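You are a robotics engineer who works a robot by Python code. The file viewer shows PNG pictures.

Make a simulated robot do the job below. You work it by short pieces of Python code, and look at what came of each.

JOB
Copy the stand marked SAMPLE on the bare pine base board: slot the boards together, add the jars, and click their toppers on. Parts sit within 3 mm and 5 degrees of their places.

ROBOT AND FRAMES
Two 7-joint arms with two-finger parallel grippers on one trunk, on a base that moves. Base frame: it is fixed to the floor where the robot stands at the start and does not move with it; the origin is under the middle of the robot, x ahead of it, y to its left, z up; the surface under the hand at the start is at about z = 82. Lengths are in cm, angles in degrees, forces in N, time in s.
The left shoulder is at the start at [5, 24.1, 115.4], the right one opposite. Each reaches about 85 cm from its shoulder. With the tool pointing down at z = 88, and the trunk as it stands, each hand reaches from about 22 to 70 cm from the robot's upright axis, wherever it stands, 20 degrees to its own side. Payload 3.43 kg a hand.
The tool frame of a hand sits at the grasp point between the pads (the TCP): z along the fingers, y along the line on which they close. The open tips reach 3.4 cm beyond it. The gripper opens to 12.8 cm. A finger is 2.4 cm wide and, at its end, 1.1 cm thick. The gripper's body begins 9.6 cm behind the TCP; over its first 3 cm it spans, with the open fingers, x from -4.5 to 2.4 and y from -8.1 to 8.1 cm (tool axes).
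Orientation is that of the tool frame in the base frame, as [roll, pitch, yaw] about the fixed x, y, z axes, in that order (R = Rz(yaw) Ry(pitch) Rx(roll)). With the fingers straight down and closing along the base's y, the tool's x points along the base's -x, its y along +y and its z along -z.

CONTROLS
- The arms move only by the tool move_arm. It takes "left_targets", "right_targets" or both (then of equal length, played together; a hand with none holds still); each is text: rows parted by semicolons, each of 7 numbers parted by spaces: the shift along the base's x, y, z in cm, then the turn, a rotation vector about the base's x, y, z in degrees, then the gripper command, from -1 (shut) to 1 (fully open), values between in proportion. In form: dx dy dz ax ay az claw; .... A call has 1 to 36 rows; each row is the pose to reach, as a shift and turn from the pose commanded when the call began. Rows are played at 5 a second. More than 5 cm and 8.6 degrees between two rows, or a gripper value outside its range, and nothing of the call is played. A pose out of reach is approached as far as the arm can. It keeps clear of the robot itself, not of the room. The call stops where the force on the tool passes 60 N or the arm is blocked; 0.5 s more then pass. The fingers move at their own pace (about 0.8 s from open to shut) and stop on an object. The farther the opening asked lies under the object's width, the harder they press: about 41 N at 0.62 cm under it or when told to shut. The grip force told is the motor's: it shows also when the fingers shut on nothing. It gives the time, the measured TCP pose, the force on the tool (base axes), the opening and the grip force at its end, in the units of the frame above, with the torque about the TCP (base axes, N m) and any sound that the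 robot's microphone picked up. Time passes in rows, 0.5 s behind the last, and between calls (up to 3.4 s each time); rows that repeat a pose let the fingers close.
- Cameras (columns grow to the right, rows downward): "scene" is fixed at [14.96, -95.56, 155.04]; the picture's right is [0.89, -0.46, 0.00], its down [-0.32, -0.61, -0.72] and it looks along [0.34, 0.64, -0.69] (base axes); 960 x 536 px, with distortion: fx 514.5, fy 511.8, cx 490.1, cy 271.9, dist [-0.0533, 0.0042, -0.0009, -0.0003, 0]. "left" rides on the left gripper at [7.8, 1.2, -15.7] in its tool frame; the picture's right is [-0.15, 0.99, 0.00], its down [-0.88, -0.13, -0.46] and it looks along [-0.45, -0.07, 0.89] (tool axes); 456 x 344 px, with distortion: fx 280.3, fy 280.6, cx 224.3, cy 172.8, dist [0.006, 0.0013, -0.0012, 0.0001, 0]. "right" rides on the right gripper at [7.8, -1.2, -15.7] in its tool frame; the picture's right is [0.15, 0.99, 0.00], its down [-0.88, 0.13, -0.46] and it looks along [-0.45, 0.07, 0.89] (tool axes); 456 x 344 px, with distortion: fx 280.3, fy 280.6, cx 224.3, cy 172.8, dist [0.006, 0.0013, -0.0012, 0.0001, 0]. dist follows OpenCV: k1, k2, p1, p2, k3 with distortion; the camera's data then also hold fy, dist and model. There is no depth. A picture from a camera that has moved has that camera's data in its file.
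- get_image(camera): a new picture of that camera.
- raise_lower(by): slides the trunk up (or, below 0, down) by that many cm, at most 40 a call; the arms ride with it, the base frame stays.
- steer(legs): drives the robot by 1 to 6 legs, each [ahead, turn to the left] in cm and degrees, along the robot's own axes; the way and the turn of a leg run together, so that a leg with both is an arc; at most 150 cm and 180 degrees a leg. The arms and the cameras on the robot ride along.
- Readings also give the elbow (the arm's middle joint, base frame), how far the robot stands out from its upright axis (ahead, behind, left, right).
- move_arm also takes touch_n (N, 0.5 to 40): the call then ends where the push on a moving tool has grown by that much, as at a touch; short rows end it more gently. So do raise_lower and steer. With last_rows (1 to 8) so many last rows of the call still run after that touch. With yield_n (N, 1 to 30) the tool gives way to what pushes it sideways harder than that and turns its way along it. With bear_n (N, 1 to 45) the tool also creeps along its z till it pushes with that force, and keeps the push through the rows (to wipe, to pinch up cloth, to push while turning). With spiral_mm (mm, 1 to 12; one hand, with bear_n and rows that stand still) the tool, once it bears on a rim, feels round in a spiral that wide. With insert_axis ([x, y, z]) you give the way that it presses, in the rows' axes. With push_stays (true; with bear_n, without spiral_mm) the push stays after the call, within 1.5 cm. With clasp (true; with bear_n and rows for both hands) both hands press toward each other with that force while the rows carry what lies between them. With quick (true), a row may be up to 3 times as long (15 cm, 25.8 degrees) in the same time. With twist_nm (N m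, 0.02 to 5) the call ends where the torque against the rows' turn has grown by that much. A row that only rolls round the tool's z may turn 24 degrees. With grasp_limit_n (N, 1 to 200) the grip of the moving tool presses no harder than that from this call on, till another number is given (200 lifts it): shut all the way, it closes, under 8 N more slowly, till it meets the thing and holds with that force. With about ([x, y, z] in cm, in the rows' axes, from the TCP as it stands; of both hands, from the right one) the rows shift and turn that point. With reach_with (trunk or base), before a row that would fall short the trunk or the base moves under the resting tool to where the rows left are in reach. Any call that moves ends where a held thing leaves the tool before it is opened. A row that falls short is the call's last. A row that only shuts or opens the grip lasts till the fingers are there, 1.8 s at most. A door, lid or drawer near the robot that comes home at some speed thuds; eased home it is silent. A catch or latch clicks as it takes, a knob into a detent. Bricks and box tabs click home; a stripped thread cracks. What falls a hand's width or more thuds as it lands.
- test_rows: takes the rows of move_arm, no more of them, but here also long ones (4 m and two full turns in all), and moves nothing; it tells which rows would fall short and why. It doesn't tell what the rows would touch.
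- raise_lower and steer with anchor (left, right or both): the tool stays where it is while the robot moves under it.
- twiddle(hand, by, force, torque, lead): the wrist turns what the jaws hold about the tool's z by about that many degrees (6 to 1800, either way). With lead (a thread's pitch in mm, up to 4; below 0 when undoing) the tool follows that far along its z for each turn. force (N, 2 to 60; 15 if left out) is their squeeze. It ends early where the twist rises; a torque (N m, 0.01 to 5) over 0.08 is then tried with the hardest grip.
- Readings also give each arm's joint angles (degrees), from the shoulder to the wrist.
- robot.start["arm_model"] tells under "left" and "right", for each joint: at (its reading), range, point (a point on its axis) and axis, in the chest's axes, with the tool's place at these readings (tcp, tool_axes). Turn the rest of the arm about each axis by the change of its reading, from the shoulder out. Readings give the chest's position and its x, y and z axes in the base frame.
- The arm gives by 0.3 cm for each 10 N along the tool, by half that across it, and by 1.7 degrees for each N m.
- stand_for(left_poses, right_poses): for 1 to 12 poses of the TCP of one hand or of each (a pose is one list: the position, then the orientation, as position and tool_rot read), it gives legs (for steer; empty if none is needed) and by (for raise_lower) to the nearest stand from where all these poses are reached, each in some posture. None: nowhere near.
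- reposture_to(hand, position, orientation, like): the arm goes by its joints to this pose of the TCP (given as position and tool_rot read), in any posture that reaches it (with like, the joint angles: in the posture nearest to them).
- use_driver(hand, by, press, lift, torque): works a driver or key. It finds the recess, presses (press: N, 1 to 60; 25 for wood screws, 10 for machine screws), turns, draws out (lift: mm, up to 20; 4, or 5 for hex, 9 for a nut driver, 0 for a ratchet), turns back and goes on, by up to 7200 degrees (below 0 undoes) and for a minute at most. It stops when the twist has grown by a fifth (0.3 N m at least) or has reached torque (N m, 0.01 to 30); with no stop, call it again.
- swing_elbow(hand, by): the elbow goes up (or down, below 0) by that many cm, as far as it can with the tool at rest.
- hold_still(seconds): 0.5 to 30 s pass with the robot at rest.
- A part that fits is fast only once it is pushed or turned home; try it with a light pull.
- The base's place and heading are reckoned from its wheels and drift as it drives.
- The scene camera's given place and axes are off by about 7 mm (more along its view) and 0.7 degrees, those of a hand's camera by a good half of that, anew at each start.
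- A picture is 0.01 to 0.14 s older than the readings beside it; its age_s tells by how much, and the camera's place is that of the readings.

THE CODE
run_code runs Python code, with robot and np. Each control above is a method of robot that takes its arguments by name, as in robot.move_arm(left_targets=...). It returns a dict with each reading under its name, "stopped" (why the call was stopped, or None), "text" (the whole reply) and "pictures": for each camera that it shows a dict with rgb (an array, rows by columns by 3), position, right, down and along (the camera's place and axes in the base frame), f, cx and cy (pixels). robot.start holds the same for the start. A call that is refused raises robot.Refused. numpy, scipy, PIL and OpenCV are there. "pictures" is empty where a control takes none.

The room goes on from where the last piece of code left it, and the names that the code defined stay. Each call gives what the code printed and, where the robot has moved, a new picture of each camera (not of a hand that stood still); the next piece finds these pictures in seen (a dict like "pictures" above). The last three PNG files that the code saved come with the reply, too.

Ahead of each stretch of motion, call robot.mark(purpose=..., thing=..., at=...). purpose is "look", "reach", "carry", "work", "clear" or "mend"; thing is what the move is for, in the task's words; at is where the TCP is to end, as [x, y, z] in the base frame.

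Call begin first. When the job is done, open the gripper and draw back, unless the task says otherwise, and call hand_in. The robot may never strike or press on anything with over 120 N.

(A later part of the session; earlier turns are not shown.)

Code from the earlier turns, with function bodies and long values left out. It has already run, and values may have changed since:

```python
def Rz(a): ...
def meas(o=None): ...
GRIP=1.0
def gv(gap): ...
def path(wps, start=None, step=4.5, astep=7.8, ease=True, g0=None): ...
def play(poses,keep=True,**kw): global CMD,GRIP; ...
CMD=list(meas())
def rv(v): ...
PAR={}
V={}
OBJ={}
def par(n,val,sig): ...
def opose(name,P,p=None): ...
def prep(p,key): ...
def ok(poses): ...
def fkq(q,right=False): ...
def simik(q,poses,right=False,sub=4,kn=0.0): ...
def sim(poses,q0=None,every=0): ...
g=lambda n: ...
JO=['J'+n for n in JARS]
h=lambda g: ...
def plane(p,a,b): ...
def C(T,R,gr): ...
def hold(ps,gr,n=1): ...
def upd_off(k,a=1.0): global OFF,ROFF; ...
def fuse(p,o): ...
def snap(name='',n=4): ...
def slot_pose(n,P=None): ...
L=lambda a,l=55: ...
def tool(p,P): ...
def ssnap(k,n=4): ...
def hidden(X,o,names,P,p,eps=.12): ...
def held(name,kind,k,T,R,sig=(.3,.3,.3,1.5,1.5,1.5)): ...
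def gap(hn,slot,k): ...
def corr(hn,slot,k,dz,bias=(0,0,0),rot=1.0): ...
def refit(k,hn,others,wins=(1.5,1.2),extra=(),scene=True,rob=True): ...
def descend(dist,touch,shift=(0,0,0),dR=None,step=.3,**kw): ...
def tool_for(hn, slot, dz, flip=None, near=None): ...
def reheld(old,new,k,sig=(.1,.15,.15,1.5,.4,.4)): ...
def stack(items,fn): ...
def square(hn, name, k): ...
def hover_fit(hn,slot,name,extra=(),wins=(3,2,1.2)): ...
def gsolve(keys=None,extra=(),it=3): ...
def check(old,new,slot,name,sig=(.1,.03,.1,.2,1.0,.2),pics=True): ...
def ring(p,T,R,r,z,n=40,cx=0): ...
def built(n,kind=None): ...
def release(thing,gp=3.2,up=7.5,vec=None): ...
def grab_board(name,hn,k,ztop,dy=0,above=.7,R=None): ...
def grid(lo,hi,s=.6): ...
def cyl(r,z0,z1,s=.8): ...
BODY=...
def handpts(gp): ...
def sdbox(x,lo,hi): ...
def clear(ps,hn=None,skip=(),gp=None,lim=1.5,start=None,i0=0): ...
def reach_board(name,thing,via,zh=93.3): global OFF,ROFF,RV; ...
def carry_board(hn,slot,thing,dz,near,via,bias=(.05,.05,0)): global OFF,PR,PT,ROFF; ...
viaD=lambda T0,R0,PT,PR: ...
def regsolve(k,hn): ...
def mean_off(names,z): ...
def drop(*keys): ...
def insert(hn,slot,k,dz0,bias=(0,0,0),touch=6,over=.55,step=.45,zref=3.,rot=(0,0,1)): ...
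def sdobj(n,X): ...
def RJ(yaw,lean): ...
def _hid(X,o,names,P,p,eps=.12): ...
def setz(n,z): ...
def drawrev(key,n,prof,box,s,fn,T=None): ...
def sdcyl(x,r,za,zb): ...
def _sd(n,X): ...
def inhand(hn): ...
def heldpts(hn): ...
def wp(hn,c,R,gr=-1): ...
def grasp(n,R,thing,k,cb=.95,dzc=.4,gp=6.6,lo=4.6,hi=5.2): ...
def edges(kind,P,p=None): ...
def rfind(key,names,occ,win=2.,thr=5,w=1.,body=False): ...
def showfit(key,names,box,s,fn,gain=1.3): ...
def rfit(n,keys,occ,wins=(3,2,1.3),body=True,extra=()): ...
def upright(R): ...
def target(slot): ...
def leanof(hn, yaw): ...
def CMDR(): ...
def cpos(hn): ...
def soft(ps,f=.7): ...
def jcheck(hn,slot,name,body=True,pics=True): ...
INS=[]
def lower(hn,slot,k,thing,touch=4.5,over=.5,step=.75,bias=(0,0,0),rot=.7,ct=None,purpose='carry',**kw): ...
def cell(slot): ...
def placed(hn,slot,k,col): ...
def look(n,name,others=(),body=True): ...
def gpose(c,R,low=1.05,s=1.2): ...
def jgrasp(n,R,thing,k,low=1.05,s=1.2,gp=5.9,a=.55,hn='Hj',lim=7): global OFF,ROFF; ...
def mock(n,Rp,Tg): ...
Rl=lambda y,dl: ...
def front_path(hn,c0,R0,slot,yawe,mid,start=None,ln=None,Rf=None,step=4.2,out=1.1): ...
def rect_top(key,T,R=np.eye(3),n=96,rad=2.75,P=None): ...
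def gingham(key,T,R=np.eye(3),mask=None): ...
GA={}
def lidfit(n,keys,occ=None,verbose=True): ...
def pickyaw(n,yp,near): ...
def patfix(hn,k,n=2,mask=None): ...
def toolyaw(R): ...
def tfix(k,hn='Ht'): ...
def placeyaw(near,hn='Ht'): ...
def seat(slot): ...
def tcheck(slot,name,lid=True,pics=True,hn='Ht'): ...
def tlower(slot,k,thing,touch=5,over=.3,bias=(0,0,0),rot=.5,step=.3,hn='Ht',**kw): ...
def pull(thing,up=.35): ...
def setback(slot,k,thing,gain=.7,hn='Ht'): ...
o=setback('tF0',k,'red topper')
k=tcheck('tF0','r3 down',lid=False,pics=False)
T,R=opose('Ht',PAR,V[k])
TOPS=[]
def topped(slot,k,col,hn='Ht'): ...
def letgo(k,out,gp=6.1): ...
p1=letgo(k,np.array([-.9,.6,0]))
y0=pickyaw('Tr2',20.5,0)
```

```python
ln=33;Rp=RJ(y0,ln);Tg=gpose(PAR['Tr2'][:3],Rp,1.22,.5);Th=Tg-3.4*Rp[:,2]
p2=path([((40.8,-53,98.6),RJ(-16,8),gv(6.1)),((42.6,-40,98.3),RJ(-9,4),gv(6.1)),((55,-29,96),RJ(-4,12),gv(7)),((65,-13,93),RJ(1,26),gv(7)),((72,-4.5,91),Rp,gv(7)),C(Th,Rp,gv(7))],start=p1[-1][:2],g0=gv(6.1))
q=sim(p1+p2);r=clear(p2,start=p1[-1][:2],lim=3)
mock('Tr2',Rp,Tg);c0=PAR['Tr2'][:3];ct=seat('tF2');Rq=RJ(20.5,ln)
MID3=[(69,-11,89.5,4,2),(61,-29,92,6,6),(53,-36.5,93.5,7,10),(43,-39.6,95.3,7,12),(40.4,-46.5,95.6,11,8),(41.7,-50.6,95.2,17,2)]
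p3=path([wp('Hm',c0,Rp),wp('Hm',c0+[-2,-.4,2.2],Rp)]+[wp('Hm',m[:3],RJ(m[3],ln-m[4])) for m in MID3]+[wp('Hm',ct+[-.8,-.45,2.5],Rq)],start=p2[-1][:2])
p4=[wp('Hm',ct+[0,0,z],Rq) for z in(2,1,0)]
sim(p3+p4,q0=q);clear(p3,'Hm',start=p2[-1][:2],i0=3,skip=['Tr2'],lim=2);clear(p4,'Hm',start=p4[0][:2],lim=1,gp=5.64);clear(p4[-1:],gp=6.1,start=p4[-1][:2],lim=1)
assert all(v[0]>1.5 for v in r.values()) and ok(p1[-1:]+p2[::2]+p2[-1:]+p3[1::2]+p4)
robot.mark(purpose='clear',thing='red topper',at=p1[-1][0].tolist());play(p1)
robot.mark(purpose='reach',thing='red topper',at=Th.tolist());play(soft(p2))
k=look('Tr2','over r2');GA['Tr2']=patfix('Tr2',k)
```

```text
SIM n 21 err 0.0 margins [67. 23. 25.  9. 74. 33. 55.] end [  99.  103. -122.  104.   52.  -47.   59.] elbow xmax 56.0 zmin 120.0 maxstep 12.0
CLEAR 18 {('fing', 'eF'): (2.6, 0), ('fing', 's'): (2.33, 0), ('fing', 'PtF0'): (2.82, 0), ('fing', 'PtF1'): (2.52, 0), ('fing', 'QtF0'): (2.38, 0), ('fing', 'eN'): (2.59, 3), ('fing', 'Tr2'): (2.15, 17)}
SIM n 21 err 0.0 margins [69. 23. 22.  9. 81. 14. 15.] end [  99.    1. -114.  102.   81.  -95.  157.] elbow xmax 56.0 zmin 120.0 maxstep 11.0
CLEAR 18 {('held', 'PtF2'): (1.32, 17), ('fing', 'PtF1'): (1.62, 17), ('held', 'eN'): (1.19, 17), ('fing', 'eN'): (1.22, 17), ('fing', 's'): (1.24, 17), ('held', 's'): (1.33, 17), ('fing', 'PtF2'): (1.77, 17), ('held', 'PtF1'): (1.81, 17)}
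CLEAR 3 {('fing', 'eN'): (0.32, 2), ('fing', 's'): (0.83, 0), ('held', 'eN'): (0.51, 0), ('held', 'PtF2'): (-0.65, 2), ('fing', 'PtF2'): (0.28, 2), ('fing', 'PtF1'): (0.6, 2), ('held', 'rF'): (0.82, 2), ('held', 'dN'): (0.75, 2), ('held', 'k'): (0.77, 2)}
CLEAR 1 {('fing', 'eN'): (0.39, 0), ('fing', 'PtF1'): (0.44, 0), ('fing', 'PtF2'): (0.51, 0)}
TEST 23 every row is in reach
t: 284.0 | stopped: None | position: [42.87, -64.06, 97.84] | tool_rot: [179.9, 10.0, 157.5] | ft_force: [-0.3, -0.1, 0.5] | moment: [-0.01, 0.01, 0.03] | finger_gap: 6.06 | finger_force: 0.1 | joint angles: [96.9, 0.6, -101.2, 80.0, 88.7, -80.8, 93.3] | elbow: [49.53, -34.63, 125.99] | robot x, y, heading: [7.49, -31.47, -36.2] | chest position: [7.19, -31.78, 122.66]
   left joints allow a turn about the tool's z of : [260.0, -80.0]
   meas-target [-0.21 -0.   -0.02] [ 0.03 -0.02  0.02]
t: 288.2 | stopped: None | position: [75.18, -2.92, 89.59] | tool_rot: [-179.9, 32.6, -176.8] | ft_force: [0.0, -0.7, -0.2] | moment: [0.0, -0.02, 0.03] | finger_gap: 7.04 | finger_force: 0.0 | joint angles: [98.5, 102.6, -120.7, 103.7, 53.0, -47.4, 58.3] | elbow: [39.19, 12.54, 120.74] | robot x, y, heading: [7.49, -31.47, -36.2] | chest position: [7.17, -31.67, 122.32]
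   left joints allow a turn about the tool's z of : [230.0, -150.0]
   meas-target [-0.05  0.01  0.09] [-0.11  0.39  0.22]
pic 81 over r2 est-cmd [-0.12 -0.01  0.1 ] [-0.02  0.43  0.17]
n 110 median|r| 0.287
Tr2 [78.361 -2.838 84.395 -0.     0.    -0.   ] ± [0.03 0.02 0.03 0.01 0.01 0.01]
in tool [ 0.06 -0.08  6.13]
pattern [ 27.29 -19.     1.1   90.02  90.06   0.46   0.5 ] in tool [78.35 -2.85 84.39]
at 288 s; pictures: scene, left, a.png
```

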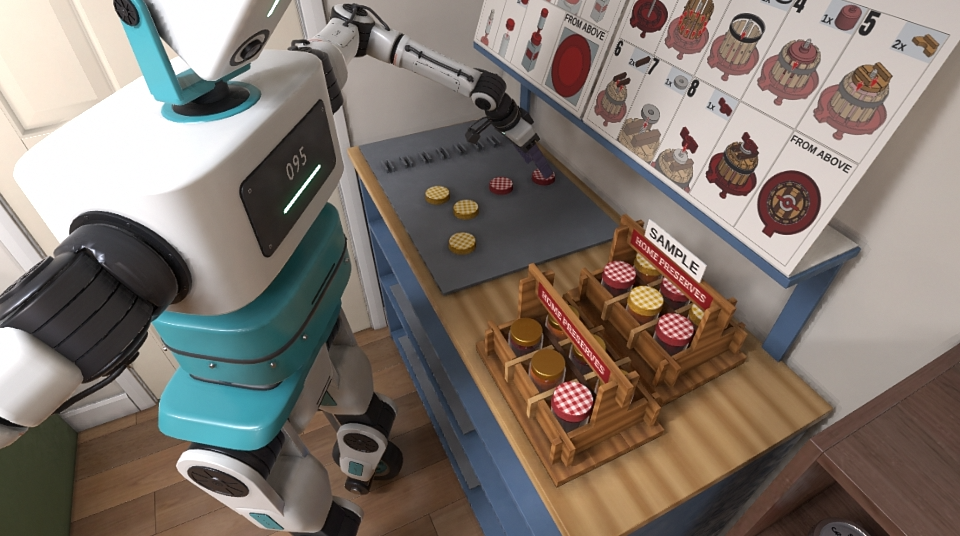

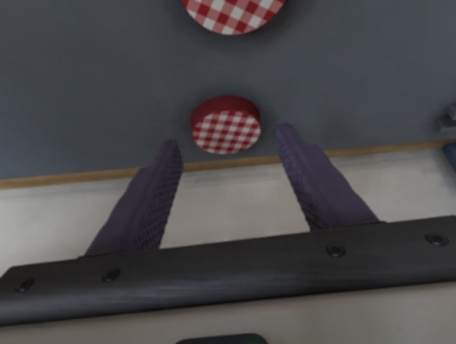

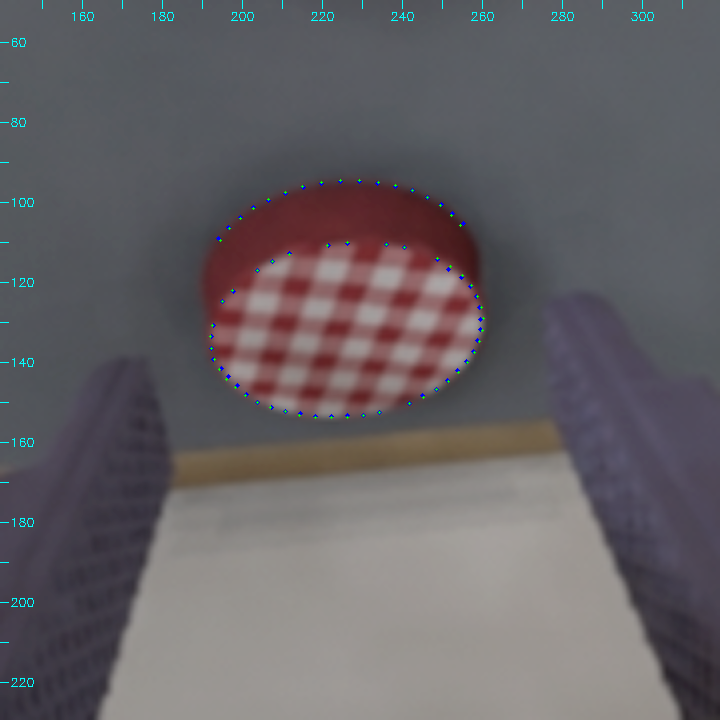

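```python
Rp=RJ(pickyaw('Tr2',22.5,0),ln)
k=jgrasp('Tr2',Rp,'red topper',k,low=1.22,s=.58,gp=6.5,a=.6,hn='Ht')
fitq=PAR['Ht'].copy();tfix(k);print(fitq.round(2))
assert 5.55<last['left_finger_gap']<5.78 and abs(fitq[3:5]).max()<1.5 and abs(fitq[:3]).max()<.3
upd_off(k);yp=placeyaw(22);print('yaw',yp);Rb=leanof('Ht',0);Rl2=lambda y,dl:Rz(y)@rv([0,dl,0])@Rb;OFF=np.zeros(3);ROFF=np.zeros(3)
ct=seat('tF2')
p3=path([(CMD[0]+[-1.6,-.4,2.2],CMD[1],-1)]+[wp('Ht',m[:3],Rl2(m[3]+1,m[4])) for m in MID3]+[wp('Ht',ct+[-.8,-.45,2.5],Rl2(yp,0))])
p4=[wp('Ht',ct+[0,0,z],Rl2(yp,0)) for z in(2,1,0)];clear(p4,'Ht',start=p4[0][:2],lim=1,gp=5.64)
sim(p3);r=clear(p3,'Ht',i0=1,lim=2);assert all(v[0]>.6 for v in r.values()) and ok(p3)
robot.mark(purpose='carry',thing='red topper',at=p3[-1][0].tolist());o=play(soft(p3),grasp_limit_n=40)
k=tcheck('tF2','r2 over tF2')
```

```text
CLEAR 3 {('fing', 'Tr2'): (0.42, 2), ('fing', 'table'): (0.32, 2)}
t: 290.3 | stopped: None | position: [76.98, -2.88, 86.63] | tool_rot: [179.5, 33.1, -175.2] | ft_force: [0.1, -1.4, -0.6] | moment: [-0.04, 0.01, 0.01] | finger_gap: 5.74 | finger_force: 7.7 | joint angles: [96.4, 96.4, -125.3, 97.6, 50.1, -41.9, 66.2] | elbow: [42.23, 10.86, 121.22] | robot x, y, heading: [7.49, -31.47, -36.2] | chest position: [7.16, -31.67, 122.32]
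   left joints allow a turn about the tool's z of : [240.0, -110.0]
   meas-target [-0.03  0.08  0.01] [0.42 0.2  0.25]
pic 82 Tr2 closed est-cmd [-0.07  0.09  0.11] [0.34 0.11 0.2 ]
n 84 median|r| 0.201
Ht [ 0.041  0.075 -0.002 -0.047  0.548 -0.   ] ± [0.06 0.02 0.04 0.59 0.47 0.01]
now at [78.39 -2.77 84.39] tilt [0.55 0.05] in tool [ 0.06 -0.04  2.76]
pattern [ 23.66 -18.5    1.1   89.99  89.81   0.45   0.48] in tool [ 0.066 -0.004  2.75 ]
[ 0.04  0.07 -0.   -0.05  0.55 -0.  ]
yaw 22.09762861563805
CLEAR 3 {('fing', 'eN'): (0.5, 2), ('fing', 's'): (0.81, 0), ('held', 'eN'): (0.51, 0), ('held', 'PtF2'): (-0.65, 2), ('fing', 'PtF2'): (0.28, 2), ('fing', 'PtF1'): (0.59, 2), ('held', 'rF'): (0.82, 2), ('held', 'dN'): (0.75, 2), ('held', 'k'): (0.77, 2)}
SIM n 17 err 0.0 margins [70. 23. 25.  9. 80. 14. 14.] end [ 100.    0. -109.  100.   84. -100.  157.] elbow xmax 56.0 zmin 121.0 maxstep 12.0
CLEAR 17 {('held', 'PtF2'): (1.32, 16), ('fing', 'PtF1'): (1.64, 16), ('held', 'eN'): (1.19, 16), ('fing', 's'): (1.21, 16), ('held', 's'): (1.33, 16), ('fing', 'eN'): (1.4, 16), ('fing', 'PtF2'): (1.88, 16), ('held', 'PtF1'): (1.81, 16)}
TEST 17 every row is in reach
t: 294.3 | stopped: None | position: [43.02, -51.46, 96.92] | tool_rot: [179.7, 32.8, -158.1] | ft_force: [-0.6, 0.1, -0.2] | moment: [0.05, 0.0, 0.04] | finger_gap: 5.65 | finger_force: 40.6 | joint angles: [99.4, 0.4, -109.1, 100.6, 83.4, -100.0, 156.8] | elbow: [49.34, -34.69, 127.0] | robot x, y, heading: [7.48, -31.47, -36.2] | chest position: [7.12, -31.76, 122.6]
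   left joints allow a turn about the tool's z of : [320.0, -10.0]
   meas-target [-0.23  0.09 -0.09] [-0.22  0.32 -0.03]
pic 83 r2 over tF2 est-cmd [-0.2   0.01 -0.02] [-0.16  0.35  0.  ]
n 1693 median|r| 0.181
p83 [ 0.009 -0.006  0.081 -0.003 -0.019  0.028] ± [0.01 0.01 0.01 0.05 0.05 0.04]
PtF2 [ 45.381 -50.579  91.743   0.     -0.      0.   ] ± [0.03 0.03 0.03 0.01 0.01 0.01]
pattern [38.44 -1.5   1.1  83.02 88.47  0.42  0.44] in tool [0.084 0.    2.738]
moved in hand [-0.022  0.002 -0.   ]
top-seat [-1.01 -0.42  2.55] tilt [0.33 0.16]
at 294 s; pictures: scene, left, a.png, b.png
```

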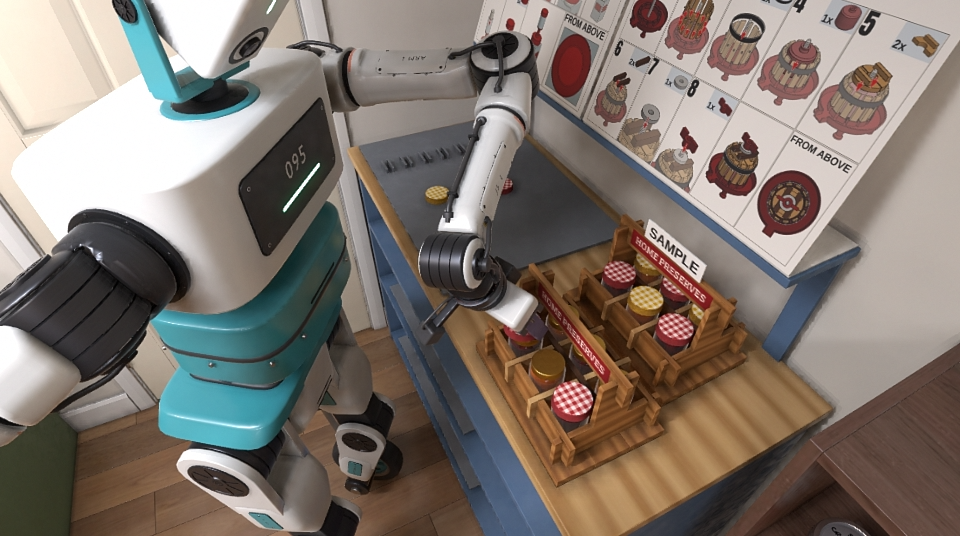

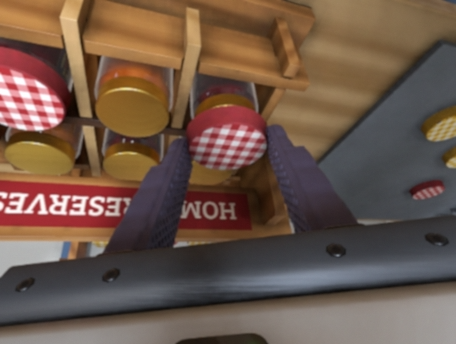

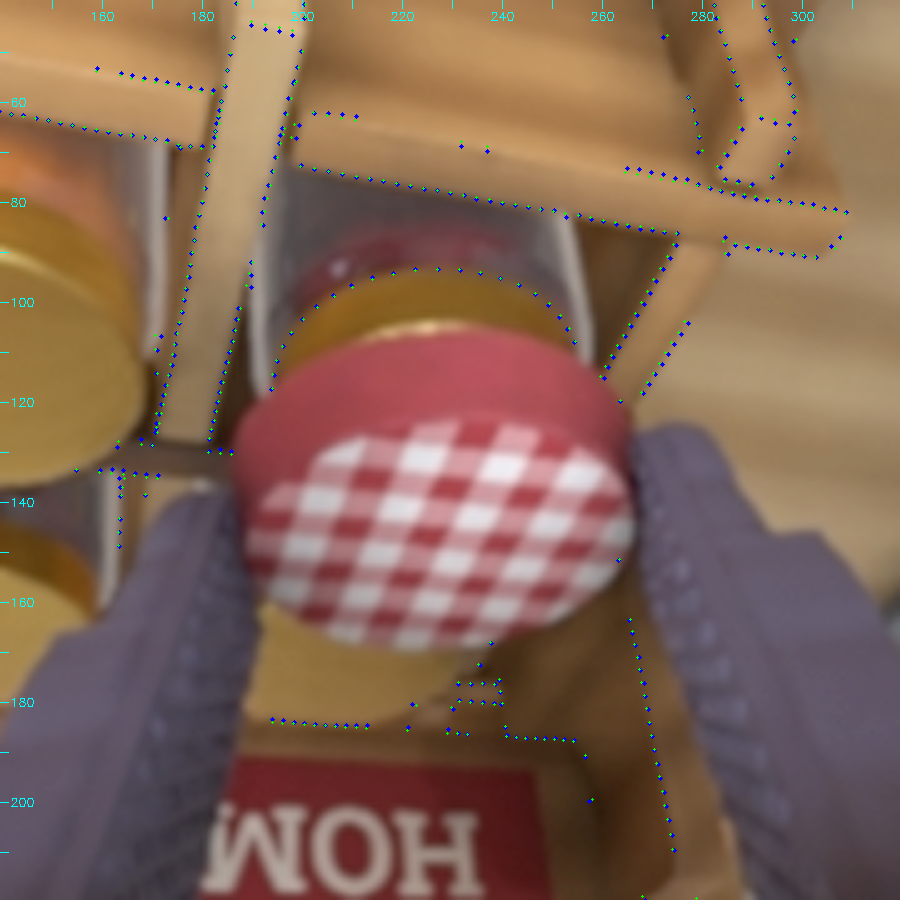

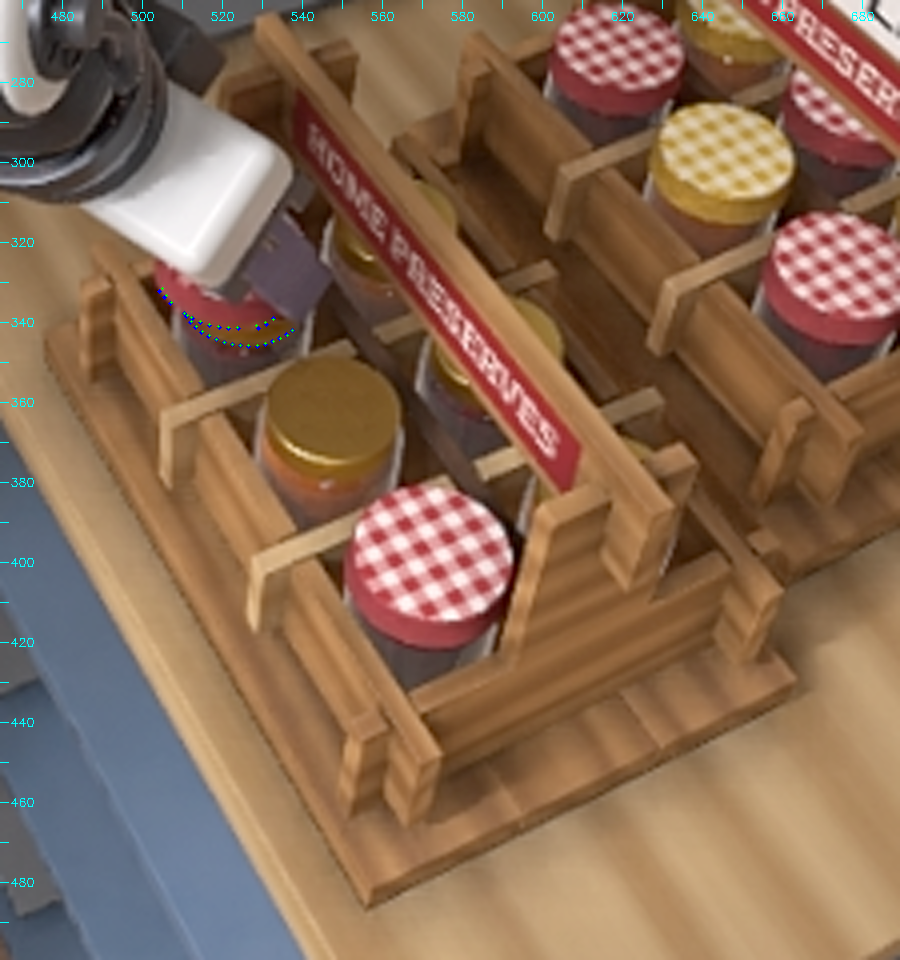

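```python
o=tlower('tF2',k,'red topper',bias=(-.06,0,0),rot=.3,touch=6)
k=tcheck('tF2','r2 on tF2',lid=False,pics=False)
```

```text
t: 296.7 | stopped: None | position: [44.04, -51.04, 94.41] | tool_rot: [179.7, 33.2, -158.1] | ft_force: [-0.4, -2.8, 3.4] | moment: [-0.19, -0.07, -0.03] | finger_gap: 5.65 | finger_force: 40.4 | joint angles: [98.4, 0.8, -112.5, 100.4, 81.5, -97.2, 156.9] | elbow: [49.32, -34.69, 125.94] | robot x, y, heading: [7.49, -31.47, -36.2] | chest position: [7.22, -31.74, 122.12]
   left joints allow a turn about the tool's z of : [330.0, -20.0]
   heard : snap
   meas-target [-0.16  0.09  0.16] [-0.12  0.05 -0.03]
   sank 2.51 of 2.55
pic 84 r2 on tF2 est-cmd [-0.11  0.04  0.18] [-0.08  0.06 -0.07]
n 1707 median|r| 0.178
p84 [-0.053 -0.029  0.157 -0.018 -0.02   0.022] ± [0.01 0.01 0.01 0.04 0.05 0.04]
pattern [36.71 -1.5   1.1  89.17 90.6   0.42  0.45] in tool [0.085 0.003 2.737]
moved in hand [-0.002  0.003  0.   ]
top-seat [-0.03  0.01  0.08] tilt [-0.06  0.05]
at 297 s; pictures: scene, left
```

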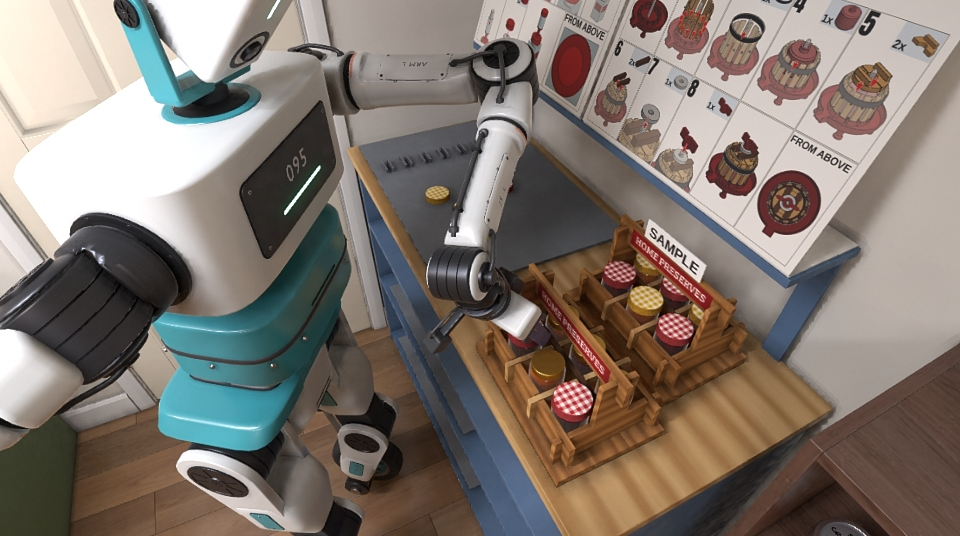

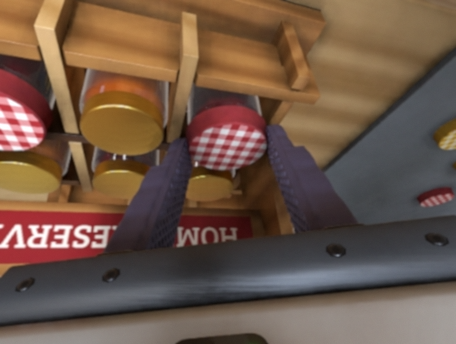

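```python
def pullset(slot,thing):
    o=pull(thing);f=o['left_mean force'][2];k=tcheck(slot,thing+' pulled',lid=False,pics=False)
    if f>-2: print('NOT HELD?',f);return k,False
    setback(slot,k,thing);k=tcheck(slot,thing+' down',lid=False,pics=False)
    T,R=opose('Ht',PAR,V[k]);print('off nominal',(T-slot_pose(slot)[0]).round(2),(T-8*R[:,2]-slot_pose(slot)[0]).round(2)[:2]);return k,True
k,good=pullset('tF2','red topper')
```

```text
t: 297.4 | stopped: None | position: [44.06, -51.02, 94.73] | tool_rot: [179.4, 33.2, -158.3] | ft_force: [-0.4, -0.8, -2.9] | moment: [-0.03, 0.01, -0.02] | finger_gap: 5.65 | finger_force: 39.8 | joint angles: [98.8, 1.1, -112.1, 100.6, 82.0, -97.5, 156.7] | elbow: [49.4, -34.22, 125.8] | robot x, y, heading: [7.49, -31.47, -36.2] | chest position: [7.25, -31.73, 122.11]
   left_mean force : [0.41, 0.44, -3.02]
   right_mean force : [-0.04, 0.22, 0.03]
   left joints allow a turn about the tool's z of : [330.0, -20.0]
   meas-target [-0.14  0.11 -0.03] [ 0.12  0.14 -0.07]
pic 85 red topper pulled est-cmd [-0.11  0.13 -0.  ] [ 0.09  0.16 -0.05]
n 1711 median|r| 0.175
p85 [-0.03   0.018  0.137 -0.042 -0.003  0.051] ± [0.01 0.01 0.01 0.04 0.05 0.04]
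pattern [37.64 -1.5   1.1  89.87 90.08  0.42  0.44] in tool [0.085 0.003 2.737]
moved in hand [-0.  0. -0.]
top-seat [-0.01  0.15  0.39] tilt [ 0.06 -0.09]
to centre [-0.04 -0.05  0.  ]
t: 298.4 | stopped: None | position: [44.05, -51.14, 94.45] | tool_rot: [179.6, 33.1, -158.2] | ft_force: [-1.2, 1.5, 1.7] | moment: [0.03, -0.02, -0.02] | finger_gap: 5.65 | finger_force: 40.5 | joint angles: [98.3, 0.7, -112.4, 100.1, 81.5, -97.3, 156.8] | elbow: [49.47, -34.59, 125.59] | robot x, y, heading: [7.48, -31.47, -36.2] | chest position: [7.22, -31.71, 122.12]
   left joints allow a turn about the tool's z of : [330.0, -20.0]
   meas-target [-0.15 -0.01  0.24] [-0.08  0.17 -0.08]
pic 86 red topper down est-cmd [-0.14 -0.    0.28] [-0.05  0.1  -0.04]
n 1694 median|r| 0.175
p86 [-0.019 -0.008  0.089 -0.032 -0.029  0.018] ± [0.01 0.01 0.01 0.04 0.05 0.04]
pattern [37.88 -1.5   1.1  90.13 89.79  0.42  0.45] in tool [0.085 0.002 2.737]
moved in hand [ 0.    -0.001 -0.   ]
top-seat [-0.03 -0.01  0.07] tilt [-0.03  0.03]
off nominal [ 0.08 -0.15  0.07] [ 0.08 -0.15]
at 298 s; pictures: scene
```

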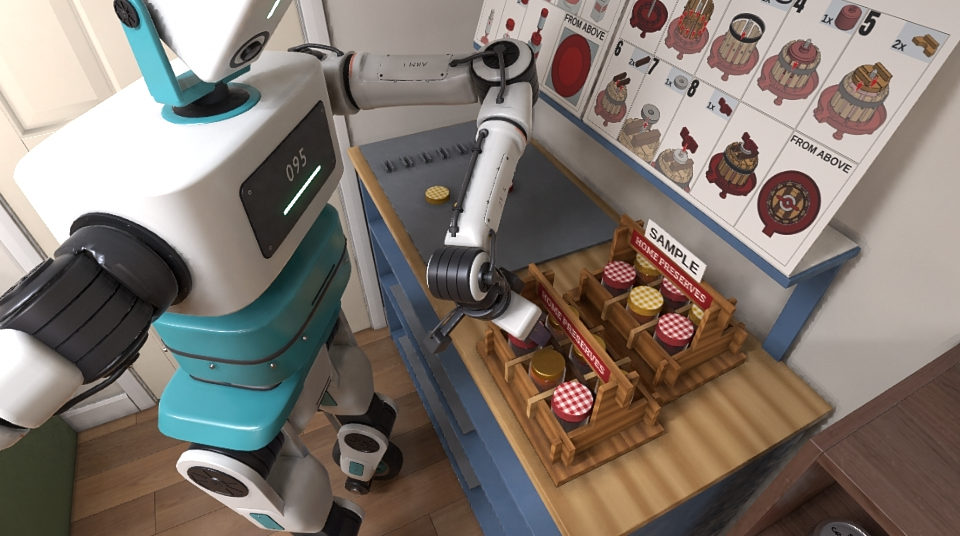

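```python
topped('tF2',k,'r')
p1=letgo(k,np.array([-.5,-.2,0]));clear(p1,lim=.8)
print(gingham('s'+k if False else 's81',PAR['Ty1'][:3])[0])
ln=3;y0=pickyaw('Ty1',-1.4,0);Rp=RJ(y0,ln);Tg=gpose(PAR['Ty1'][:3],Rp,1.15,1.15);Th=Tg-3.4*Rp[:,2]
p2=path([((40,-47,98.6),RJ(15,18),gv(6.1)),((43,-38.5,98),RJ(11,4),gv(6.1)),((53.5,-27,95.5),RJ(7,0),gv(7)),((55.5,-12,93),RJ(4,0),gv(7)),((52.3,-1,91.3),Rp,gv(7)),C(Th,Rp,gv(7))],start=p1[-1][:2],g0=gv(6.1))
q=sim(p1+p2);r=clear(p2,start=p1[-1][:2],lim=3)
assert all(v[0]>1.5 for v in r.values()) and ok(p1+p2)
robot.mark(purpose='clear',thing='red topper',at=p1[-1][0].tolist());play(p1)
robot.mark(purpose='reach',thing='yellow topper',at=Th.tolist());play(soft(p2))
k=look('Ty1','over y1');GA['Ty1']=patfix('Ty1',k)
```

```text
tF2 off nominal [ 0.08 -0.15  0.07] [ 0.08 -0.15]
CLEAR 3 {('fing', 'eN'): (0.46, 0), ('fing', 'PtF1'): (0.31, 0), ('fing', 'PtF2'): (0.47, 0), ('fing', 'QtF2'): (0.2, 0)}
[ 15.96   5.     1.1  -83.18  97.96   0.54   0.37]
SIM n 19 err 0.0 margins [66. 14. 34. 11. 74. 16. 14.] end [  96.  133. -111.  127.   75.  -77.   35.] elbow xmax 56.0 zmin 119.0 maxstep 14.0
CLEAR 16 {('fing', 'eN'): (2.28, 3), ('fing', 's'): (2.51, 0), ('fing', 'PtF1'): (2.1, 0), ('fing', 'PtF2'): (2.69, 0), ('fing', 'QtF2'): (2.12, 0), ('fing', 'Ty1'): (2.4, 15), ('fing', 'Ty2'): (2.86, 15)}
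TEST 19 every row is in reach
t: 299.5 | stopped: None | position: [41.97, -51.97, 97.53] | tool_rot: [179.6, 33.2, -158.1] | ft_force: [0.2, -0.2, -0.1] | moment: [-0.01, 0.0, -0.01] | finger_gap: 6.07 | finger_force: 0.0 | joint angles: [100.6, -1.6, -108.4, 100.1, 85.2, -101.0, 157.7] | elbow: [48.46, -35.0, 127.47] | robot x, y, heading: [7.49, -31.47, -36.2] | chest position: [7.24, -31.72, 122.11]
   left joints allow a turn about the tool's z of : [330.0, -10.0]
   meas-target [-0.1   0.    0.17] [-0.04  0.08  0.02]
t: 303.4 | stopped: None | position: [51.1, 1.74, 90.19] | tool_rot: [179.8, 2.8, -177.3] | ft_force: [0.3, 0.1, 0.0] | moment: [0.02, 0.01, -0.01] | finger_gap: 6.97 | finger_force: 0.0 | joint angles: [93.9, 131.8, -110.7, 126.5, 75.3, -75.1, 35.8] | elbow: [24.5, 15.91, 120.66] | robot x, y, heading: [7.49, -31.47, -36.2] | chest position: [7.06, -31.72, 122.7]
   left joints allow a turn about the tool's z of : [210.0, -140.0]
   meas-target [0.05 0.03 0.1 ] [0.19 0.21 0.18]
pic 87 over y1 est-cmd [0.   0.03 0.08] [0.18 0.18 0.1 ]
n 104 median|r| 0.218
Ty1 [51.291  1.649 84.401 -0.     0.    -0.   ] ± [0.02 0.02 0.03 0.01 0.01 0.01]
in tool [ 0.05 -0.13  5.77]
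pattern [ 38.47   5.     1.1  -90.06  90.06   0.48   0.49] in tool [51.3   1.64 84.4 ]
at 303 s; pictures: scene, left, a.png
```

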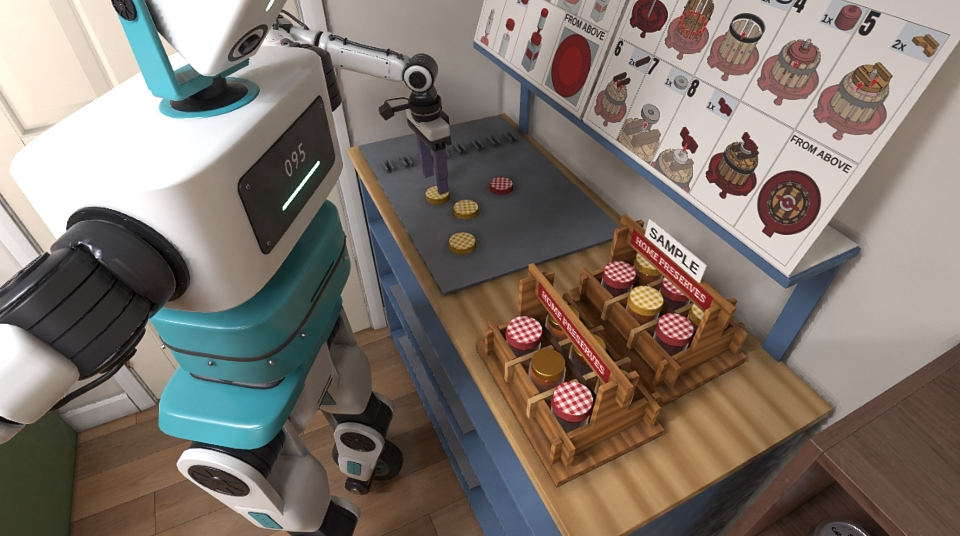

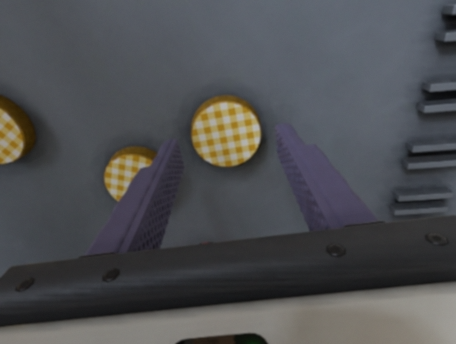

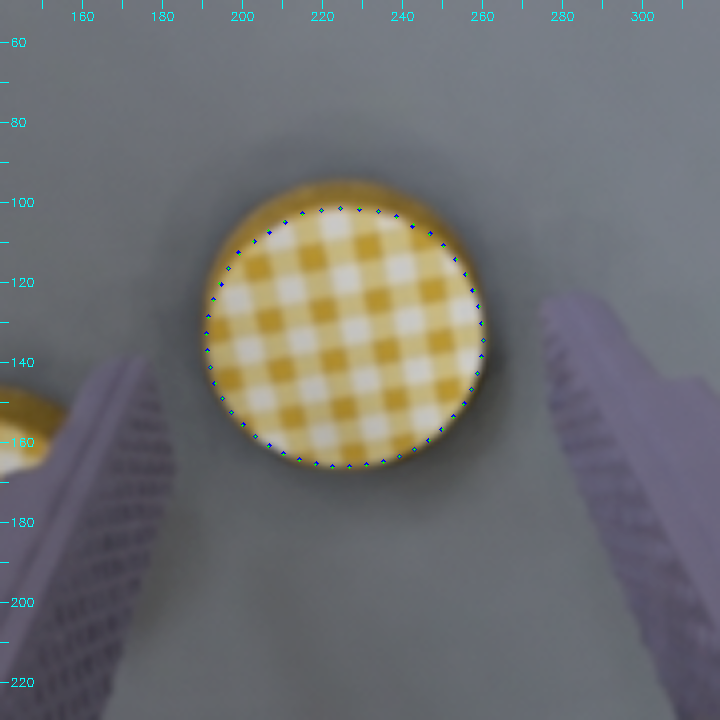

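```python
def tgrasp(n,thing,k,yp,ln,low=1.15,s=1.15,near=0):
    Rp=RJ(pickyaw(n,yp,near),ln)
    k=jgrasp(n,Rp,thing,k,low=low,s=s,gp=6.5,a=.6,hn='Ht')
    fitq=PAR['Ht'].copy();tfix(k);print(fitq.round(2))
    assert 5.55<last['left_finger_gap']<5.78 and abs(fitq[3:5]).max()<1.6 and abs(fitq[:3]).max()<.3
    return k
def tcarry(slot,thing,k,near,mid,end,first=(0,0,3)):
    global OFF,ROFF
    upd_off(k);yp=placeyaw(near);print('yaw',round(yp,1));Rb=leanof('Ht',0);Rf=lambda y,dl:Rz(y)@rv([0,dl,0])@Rb;OFF=np.zeros(3);ROFF=np.zeros(3);ct=seat(slot)
    p3=path([(CMD[0]+first,CMD[1],-1)]+[wp('Ht',m[:3],Rf(m[3],m[4])) for m in mid]+[wp('Ht',ct+end,Rf(yp,0))])
    p4=[wp('Ht',ct+[0,0,z],Rf(yp,0)) for z in(2,1,0)];clear(p4,'Ht',start=p4[0][:2],lim=1,gp=5.64)
    sim(p3+p4);r=clear(p3,'Ht',i0=1,lim=2);assert all(v[0]>.6 for v in r.values()) and ok(p3+p4)
    robot.mark(purpose='carry',thing=thing,at=p3[-1][0].tolist());play(soft(p3),grasp_limit_n=40)
    return tcheck(slot,thing+' over '+slot)
k=tgrasp('Ty1','yellow topper',k,-1.4,3)
k=tcarry('tF1','yellow topper',k,0,[(55,-12,90,3,0),(53.5,-27,93,2,2),(43.3,-39,95.6,0,2),(40.5,-47,96,-1,1),(41.6,-54.5,95.6,-1.4,0)],[-.5,0,2.7],first=(.6,-.8,3))
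```

```text
CLEAR 3 {('fing', 'Ty1'): (0.42, 2), ('fing', 'table'): (0.39, 2)}
t: 306.3 | stopped: None | position: [51.19, 1.61, 86.8] | tool_rot: [179.9, 3.0, -175.0] | ft_force: [0.6, 0.3, 0.1] | moment: [0.02, -0.01, 0.01] | finger_gap: 5.77 | finger_force: 8.8 | joint angles: [94.9, 129.6, -118.0, 124.0, 71.2, -69.6, 39.6] | elbow: [25.42, 16.17, 120.2] | robot x, y, heading: [7.49, -31.47, -36.2] | chest position: [7.16, -31.65, 122.73]
   left joints allow a turn about the tool's z of : [220.0, -140.0]
   meas-target [ 0.02 -0.    0.14] [0.21 0.12 0.04]
pic 88 Ty1 closed est-cmd [0.1  0.06 0.15] [0.2  0.07 0.01]
n 83 median|r| 0.177
Ht [ 0.072  0.042 -0.001  0.139  0.466  0.   ] ± [0.02 0.02 0.04 0.74 0.61 0.01]
now at [51.37  1.69 84.4 ] tilt [ 0.47 -0.14] in tool [ 0.03 -0.    2.42]
pattern [ 35.75   5.     1.1  -90.09  89.96   0.47   0.48] in tool [0.017 0.004 2.416]
[ 0.07  0.04 -0.    0.14  0.47  0.  ]
yaw -1.5
CLEAR 3 {('held', 'PtF1'): (-0.62, 2), ('fing', 'QtF0'): (0.62, 1), ('fing', 'QtF2'): (0.37, 2), ('fing', 'PtF1'): (0.28, 2), ('fing', 'PtF0'): (0.89, 2), ('fing', 'PtF2'): (0.64, 2), ('held', 'rF'): (0.74, 2), ('held', 'dF'): (0.82, 2), ('held', 'dN'): (0.71, 2), ('held', 'k'): (0.88, 2)}
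SIM n 20 err 0.0 margins [69. 17. 34. 12. 70. 33. 46.] end [  94.   12. -103.   89.   92.  -79.  111.] elbow xmax 56.0 zmin 120.0 maxstep 11.0
CLEAR 17 {('fing', 'Ty2'): (1.8, 1), ('held', 'Ty2'): (1.9, 1), ('held', 'QtF2'): (1.55, 16), ('held', 'PtF1'): (1.41, 16), ('fing', 'QtF2'): (1.69, 16), ('held', 's'): (1.14, 16), ('fing', 'QtF0'): (1.8, 16)}
TEST 20 every row is in reach
t: 310.5 | stopped: None | position: [44.26, -57.55, 97.4] | tool_rot: [-179.9, 2.8, 178.6] | ft_force: [-0.5, -1.2, 0.3] | moment: [0.0, 0.01, -0.01] | finger_gap: 5.69 | finger_force: 38.0 | joint angles: [97.0, 12.0, -102.0, 90.3, 94.1, -80.5, 112.0] | elbow: [52.85, -29.63, 125.96] | robot x, y, heading: [7.49, -31.47, -36.2] | chest position: [7.15, -31.65, 122.78]
   left joints allow a turn about the tool's z of : [280.0, -60.0]
   meas-target [-0.17  0.13  0.12] [-0.18  0.25  0.05]
pic 89 yellow topper over tF1 est-cmd [-0.19  0.14  0.07] [-0.16  0.17 -0.06]
n 1644 median|r| 0.187
p89 [ 0.042 -0.022  0.008  0.    -0.051 -0.022] ± [0.01 0.01 0.02 0.05 0.04 0.03]
PtF1 [ 45.045 -57.678  91.865  -0.     -0.      0.   ] ± [0.06 0.06 0.03 0.01 0.01 0.01]
pattern [ 46.99  -1.5    1.1  -90.34  89.75   0.47   0.48] in tool [0.018 0.003 2.416]
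moved in hand [-0.001 -0.001 -0.   ]
top-seat [-0.65  0.11  2.78] tilt [0.12 0.16]
at 310 s; pictures: scene, left, a.png, b.png
```

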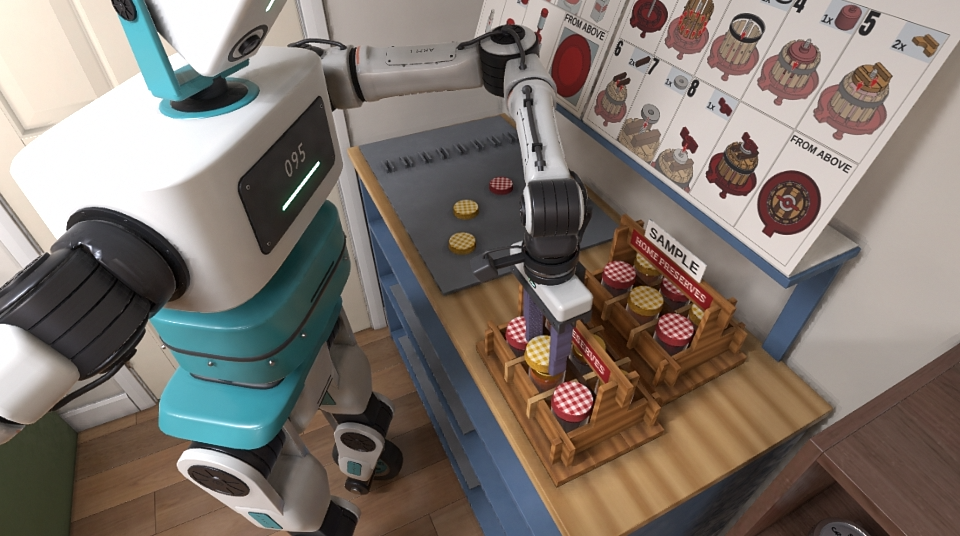

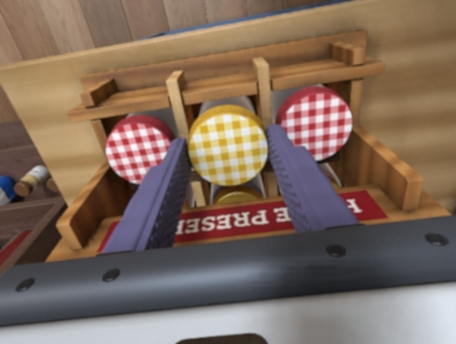

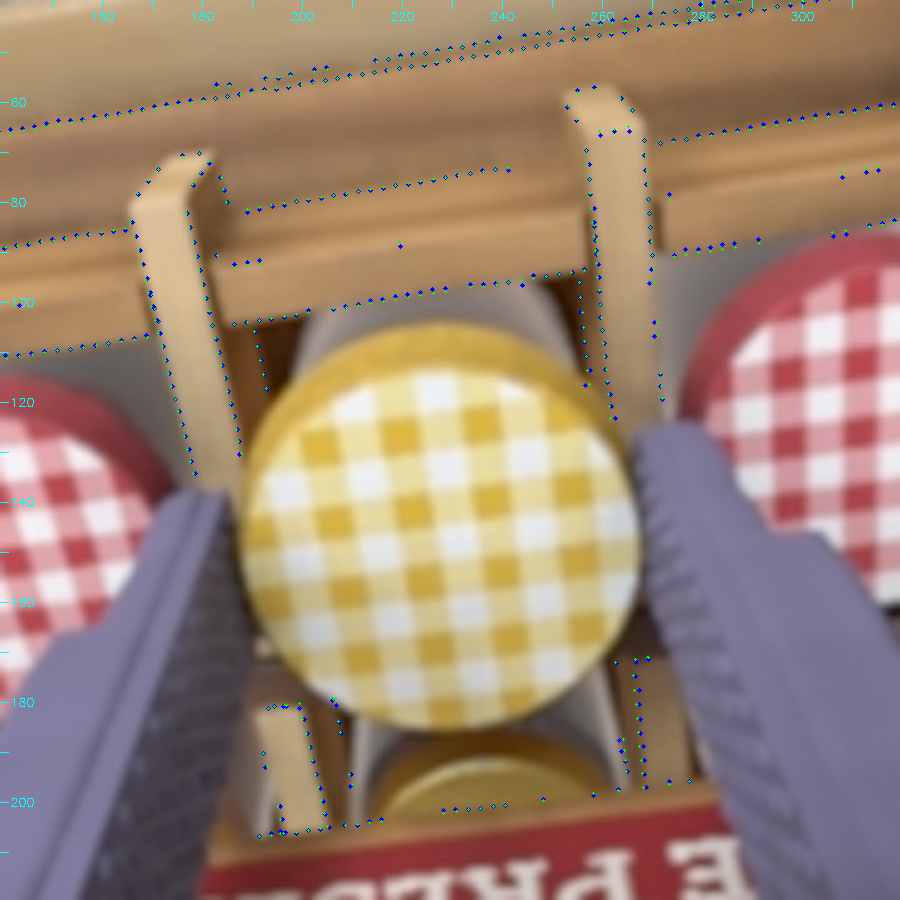

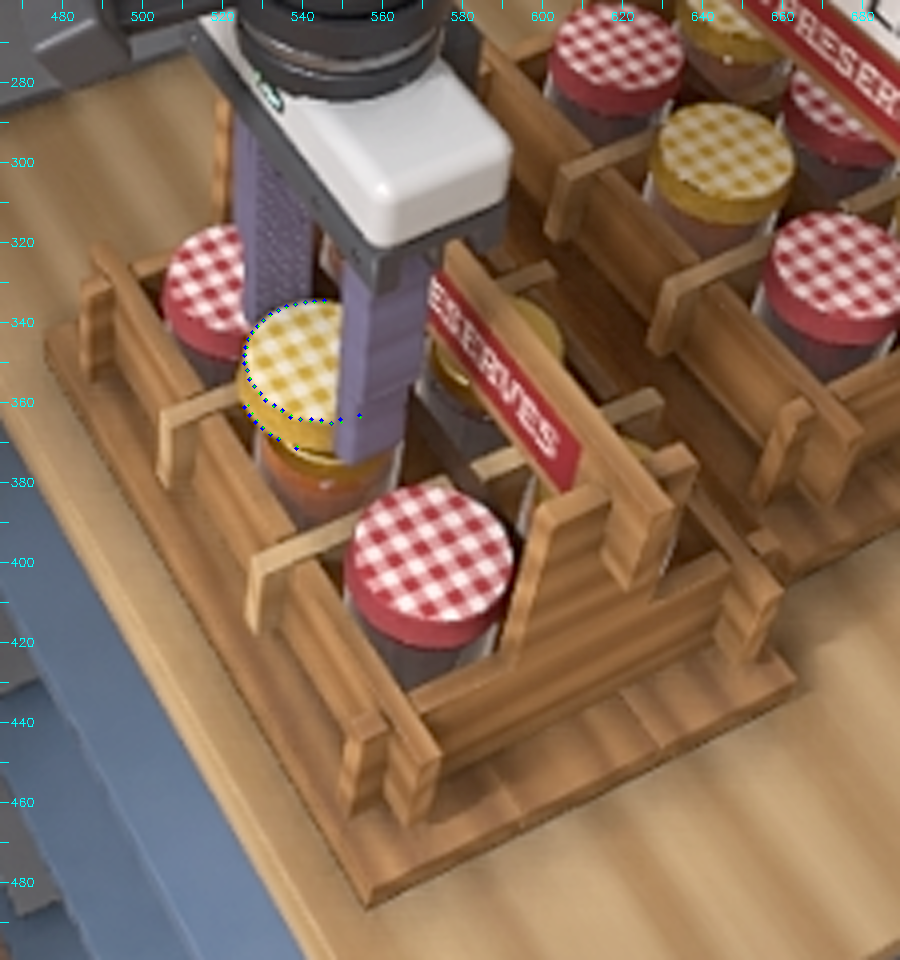

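```python
PAR['PtF1'][:3]=[45.07,-57.66,91.8]
o=tlower('tF1',k,'yellow topper',bias=(-.04,.02,0),rot=.3,touch=6)
k=tcheck('tF1','y1 on tF1',lid=False,pics=False)
if 'snap' in str(o.get('heard')): k,good=pullset('tF1','yellow topper')
```

```text
t: 312.6 | stopped: None | position: [44.85, -57.66, 94.61] | tool_rot: [-179.9, 3.0, 178.5] | ft_force: [2.0, 0.8, 5.1] | moment: [0.02, -0.08, 0.0] | finger_gap: 5.69 | finger_force: 38.5 | joint angles: [94.0, 11.7, -103.6, 88.6, 91.3, -78.4, 111.2] | elbow: [52.73, -29.91, 124.13] | robot x, y, heading: [7.49, -31.47, -36.2] | chest position: [7.13, -31.73, 122.78]
   left joints allow a turn about the tool's z of : [280.0, -60.0]
   heard : snap
   meas-target [-0.22  0.1   0.3 ] [-0.23  0.08 -0.05]
   sank 2.79 of 2.78
pic 90 y1 on tF1 est-cmd [-0.18  0.09  0.22] [-0.21 -0.   -0.09]
n 1616 median|r| 0.219
p90 [ 0.11  -0.053 -0.011 -0.041 -0.028  0.091] ± [0.01 0.01 0.01 0.05 0.04 0.03]
pattern [ 50.87  -1.5    1.1  -89.82  90.05   0.48   0.49] in tool [0.017 0.003 2.416]
moved in hand [ 0.001  0.    -0.   ]
top-seat [ 0.04 -0.06 -0.07] tilt [-0.07  0.2 ]
t: 313.2 | stopped: None | position: [44.86, -57.55, 94.93] | tool_rot: [180.0, 2.9, 178.5] | ft_force: [-0.2, -0.4, -2.9] | moment: [0.0, -0.01, -0.01] | finger_gap: 5.69 | finger_force: 38.1 | joint angles: [94.3, 11.9, -103.1, 88.8, 91.8, -78.9, 111.0] | elbow: [52.91, -29.56, 124.59] | robot x, y, heading: [7.48, -31.47, -36.2] | chest position: [7.16, -31.77, 122.76]
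   left_mean force : [0.23, -0.1, -2.54]
   right_mean force : [-0.22, 0.09, 0.31]
   left joints allow a turn about the tool's z of : [280.0, -60.0]
   meas-target [-0.21  0.21 -0.03] [-0.13  0.18 -0.05]
pic 91 yellow topper pulled est-cmd [-0.2   0.13 -0.04] [-0.14  0.21 -0.1 ]
n 1629 median|r| 0.208
p91 [ 0.097 -0.046 -0.034 -0.036 -0.065  0.066] ± [0.01 0.01 0.01 0.04 0.04 0.03]
pattern [ 51.92  -1.5    1.1  -90.15  89.9    0.47   0.49] in tool [0.018 0.003 2.416]
moved in hand [-0. -0. -0.]
top-seat [-0.   -0.01  0.3 ] tilt [0.11 0.13]
to centre [ 0.08 -0.08  0.  ]
t: 314.3 | stopped: None | position: [45.08, -57.82, 94.53] | tool_rot: [-180.0, 3.0, 178.5] | ft_force: [0.5, 0.9, 2.0] | moment: [0.07, -0.02, -0.03] | finger_gap: 5.69 | finger_force: 38.0 | joint angles: [93.9, 11.6, -103.4, 88.2, 91.4, -78.6, 110.9] | elbow: [52.59, -29.81, 124.42] | robot x, y, heading: [7.49, -31.47, -36.2] | chest position: [7.14, -31.74, 122.78]
   left joints allow a turn about the tool's z of : [280.0, -60.0]
   meas-target [-0.04 -0.01  0.12] [-0.13  0.08 -0.05]
pic 92 yellow topper down est-cmd [-0.09  0.01  0.11] [-0.11  0.09 -0.04]
n 1660 median|r| 0.188
p92 [ 0.021  0.013  0.081  0.008 -0.041 -0.014] ± [0.01 0.01 0.01 0.05 0.04 0.03]
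pattern [ 50.89  -1.5    1.1  -90.06  90.01   0.48   0.49] in tool [0.018 0.003 2.416]
moved in hand [-0.  0.  0.]
top-seat [ 0.09 -0.12  0.01] tilt [0.01 0.06]
off nominal [ 0.07 -0.06  0.01] [ 0.06 -0.07]
at 314 s; pictures: scene, left
```

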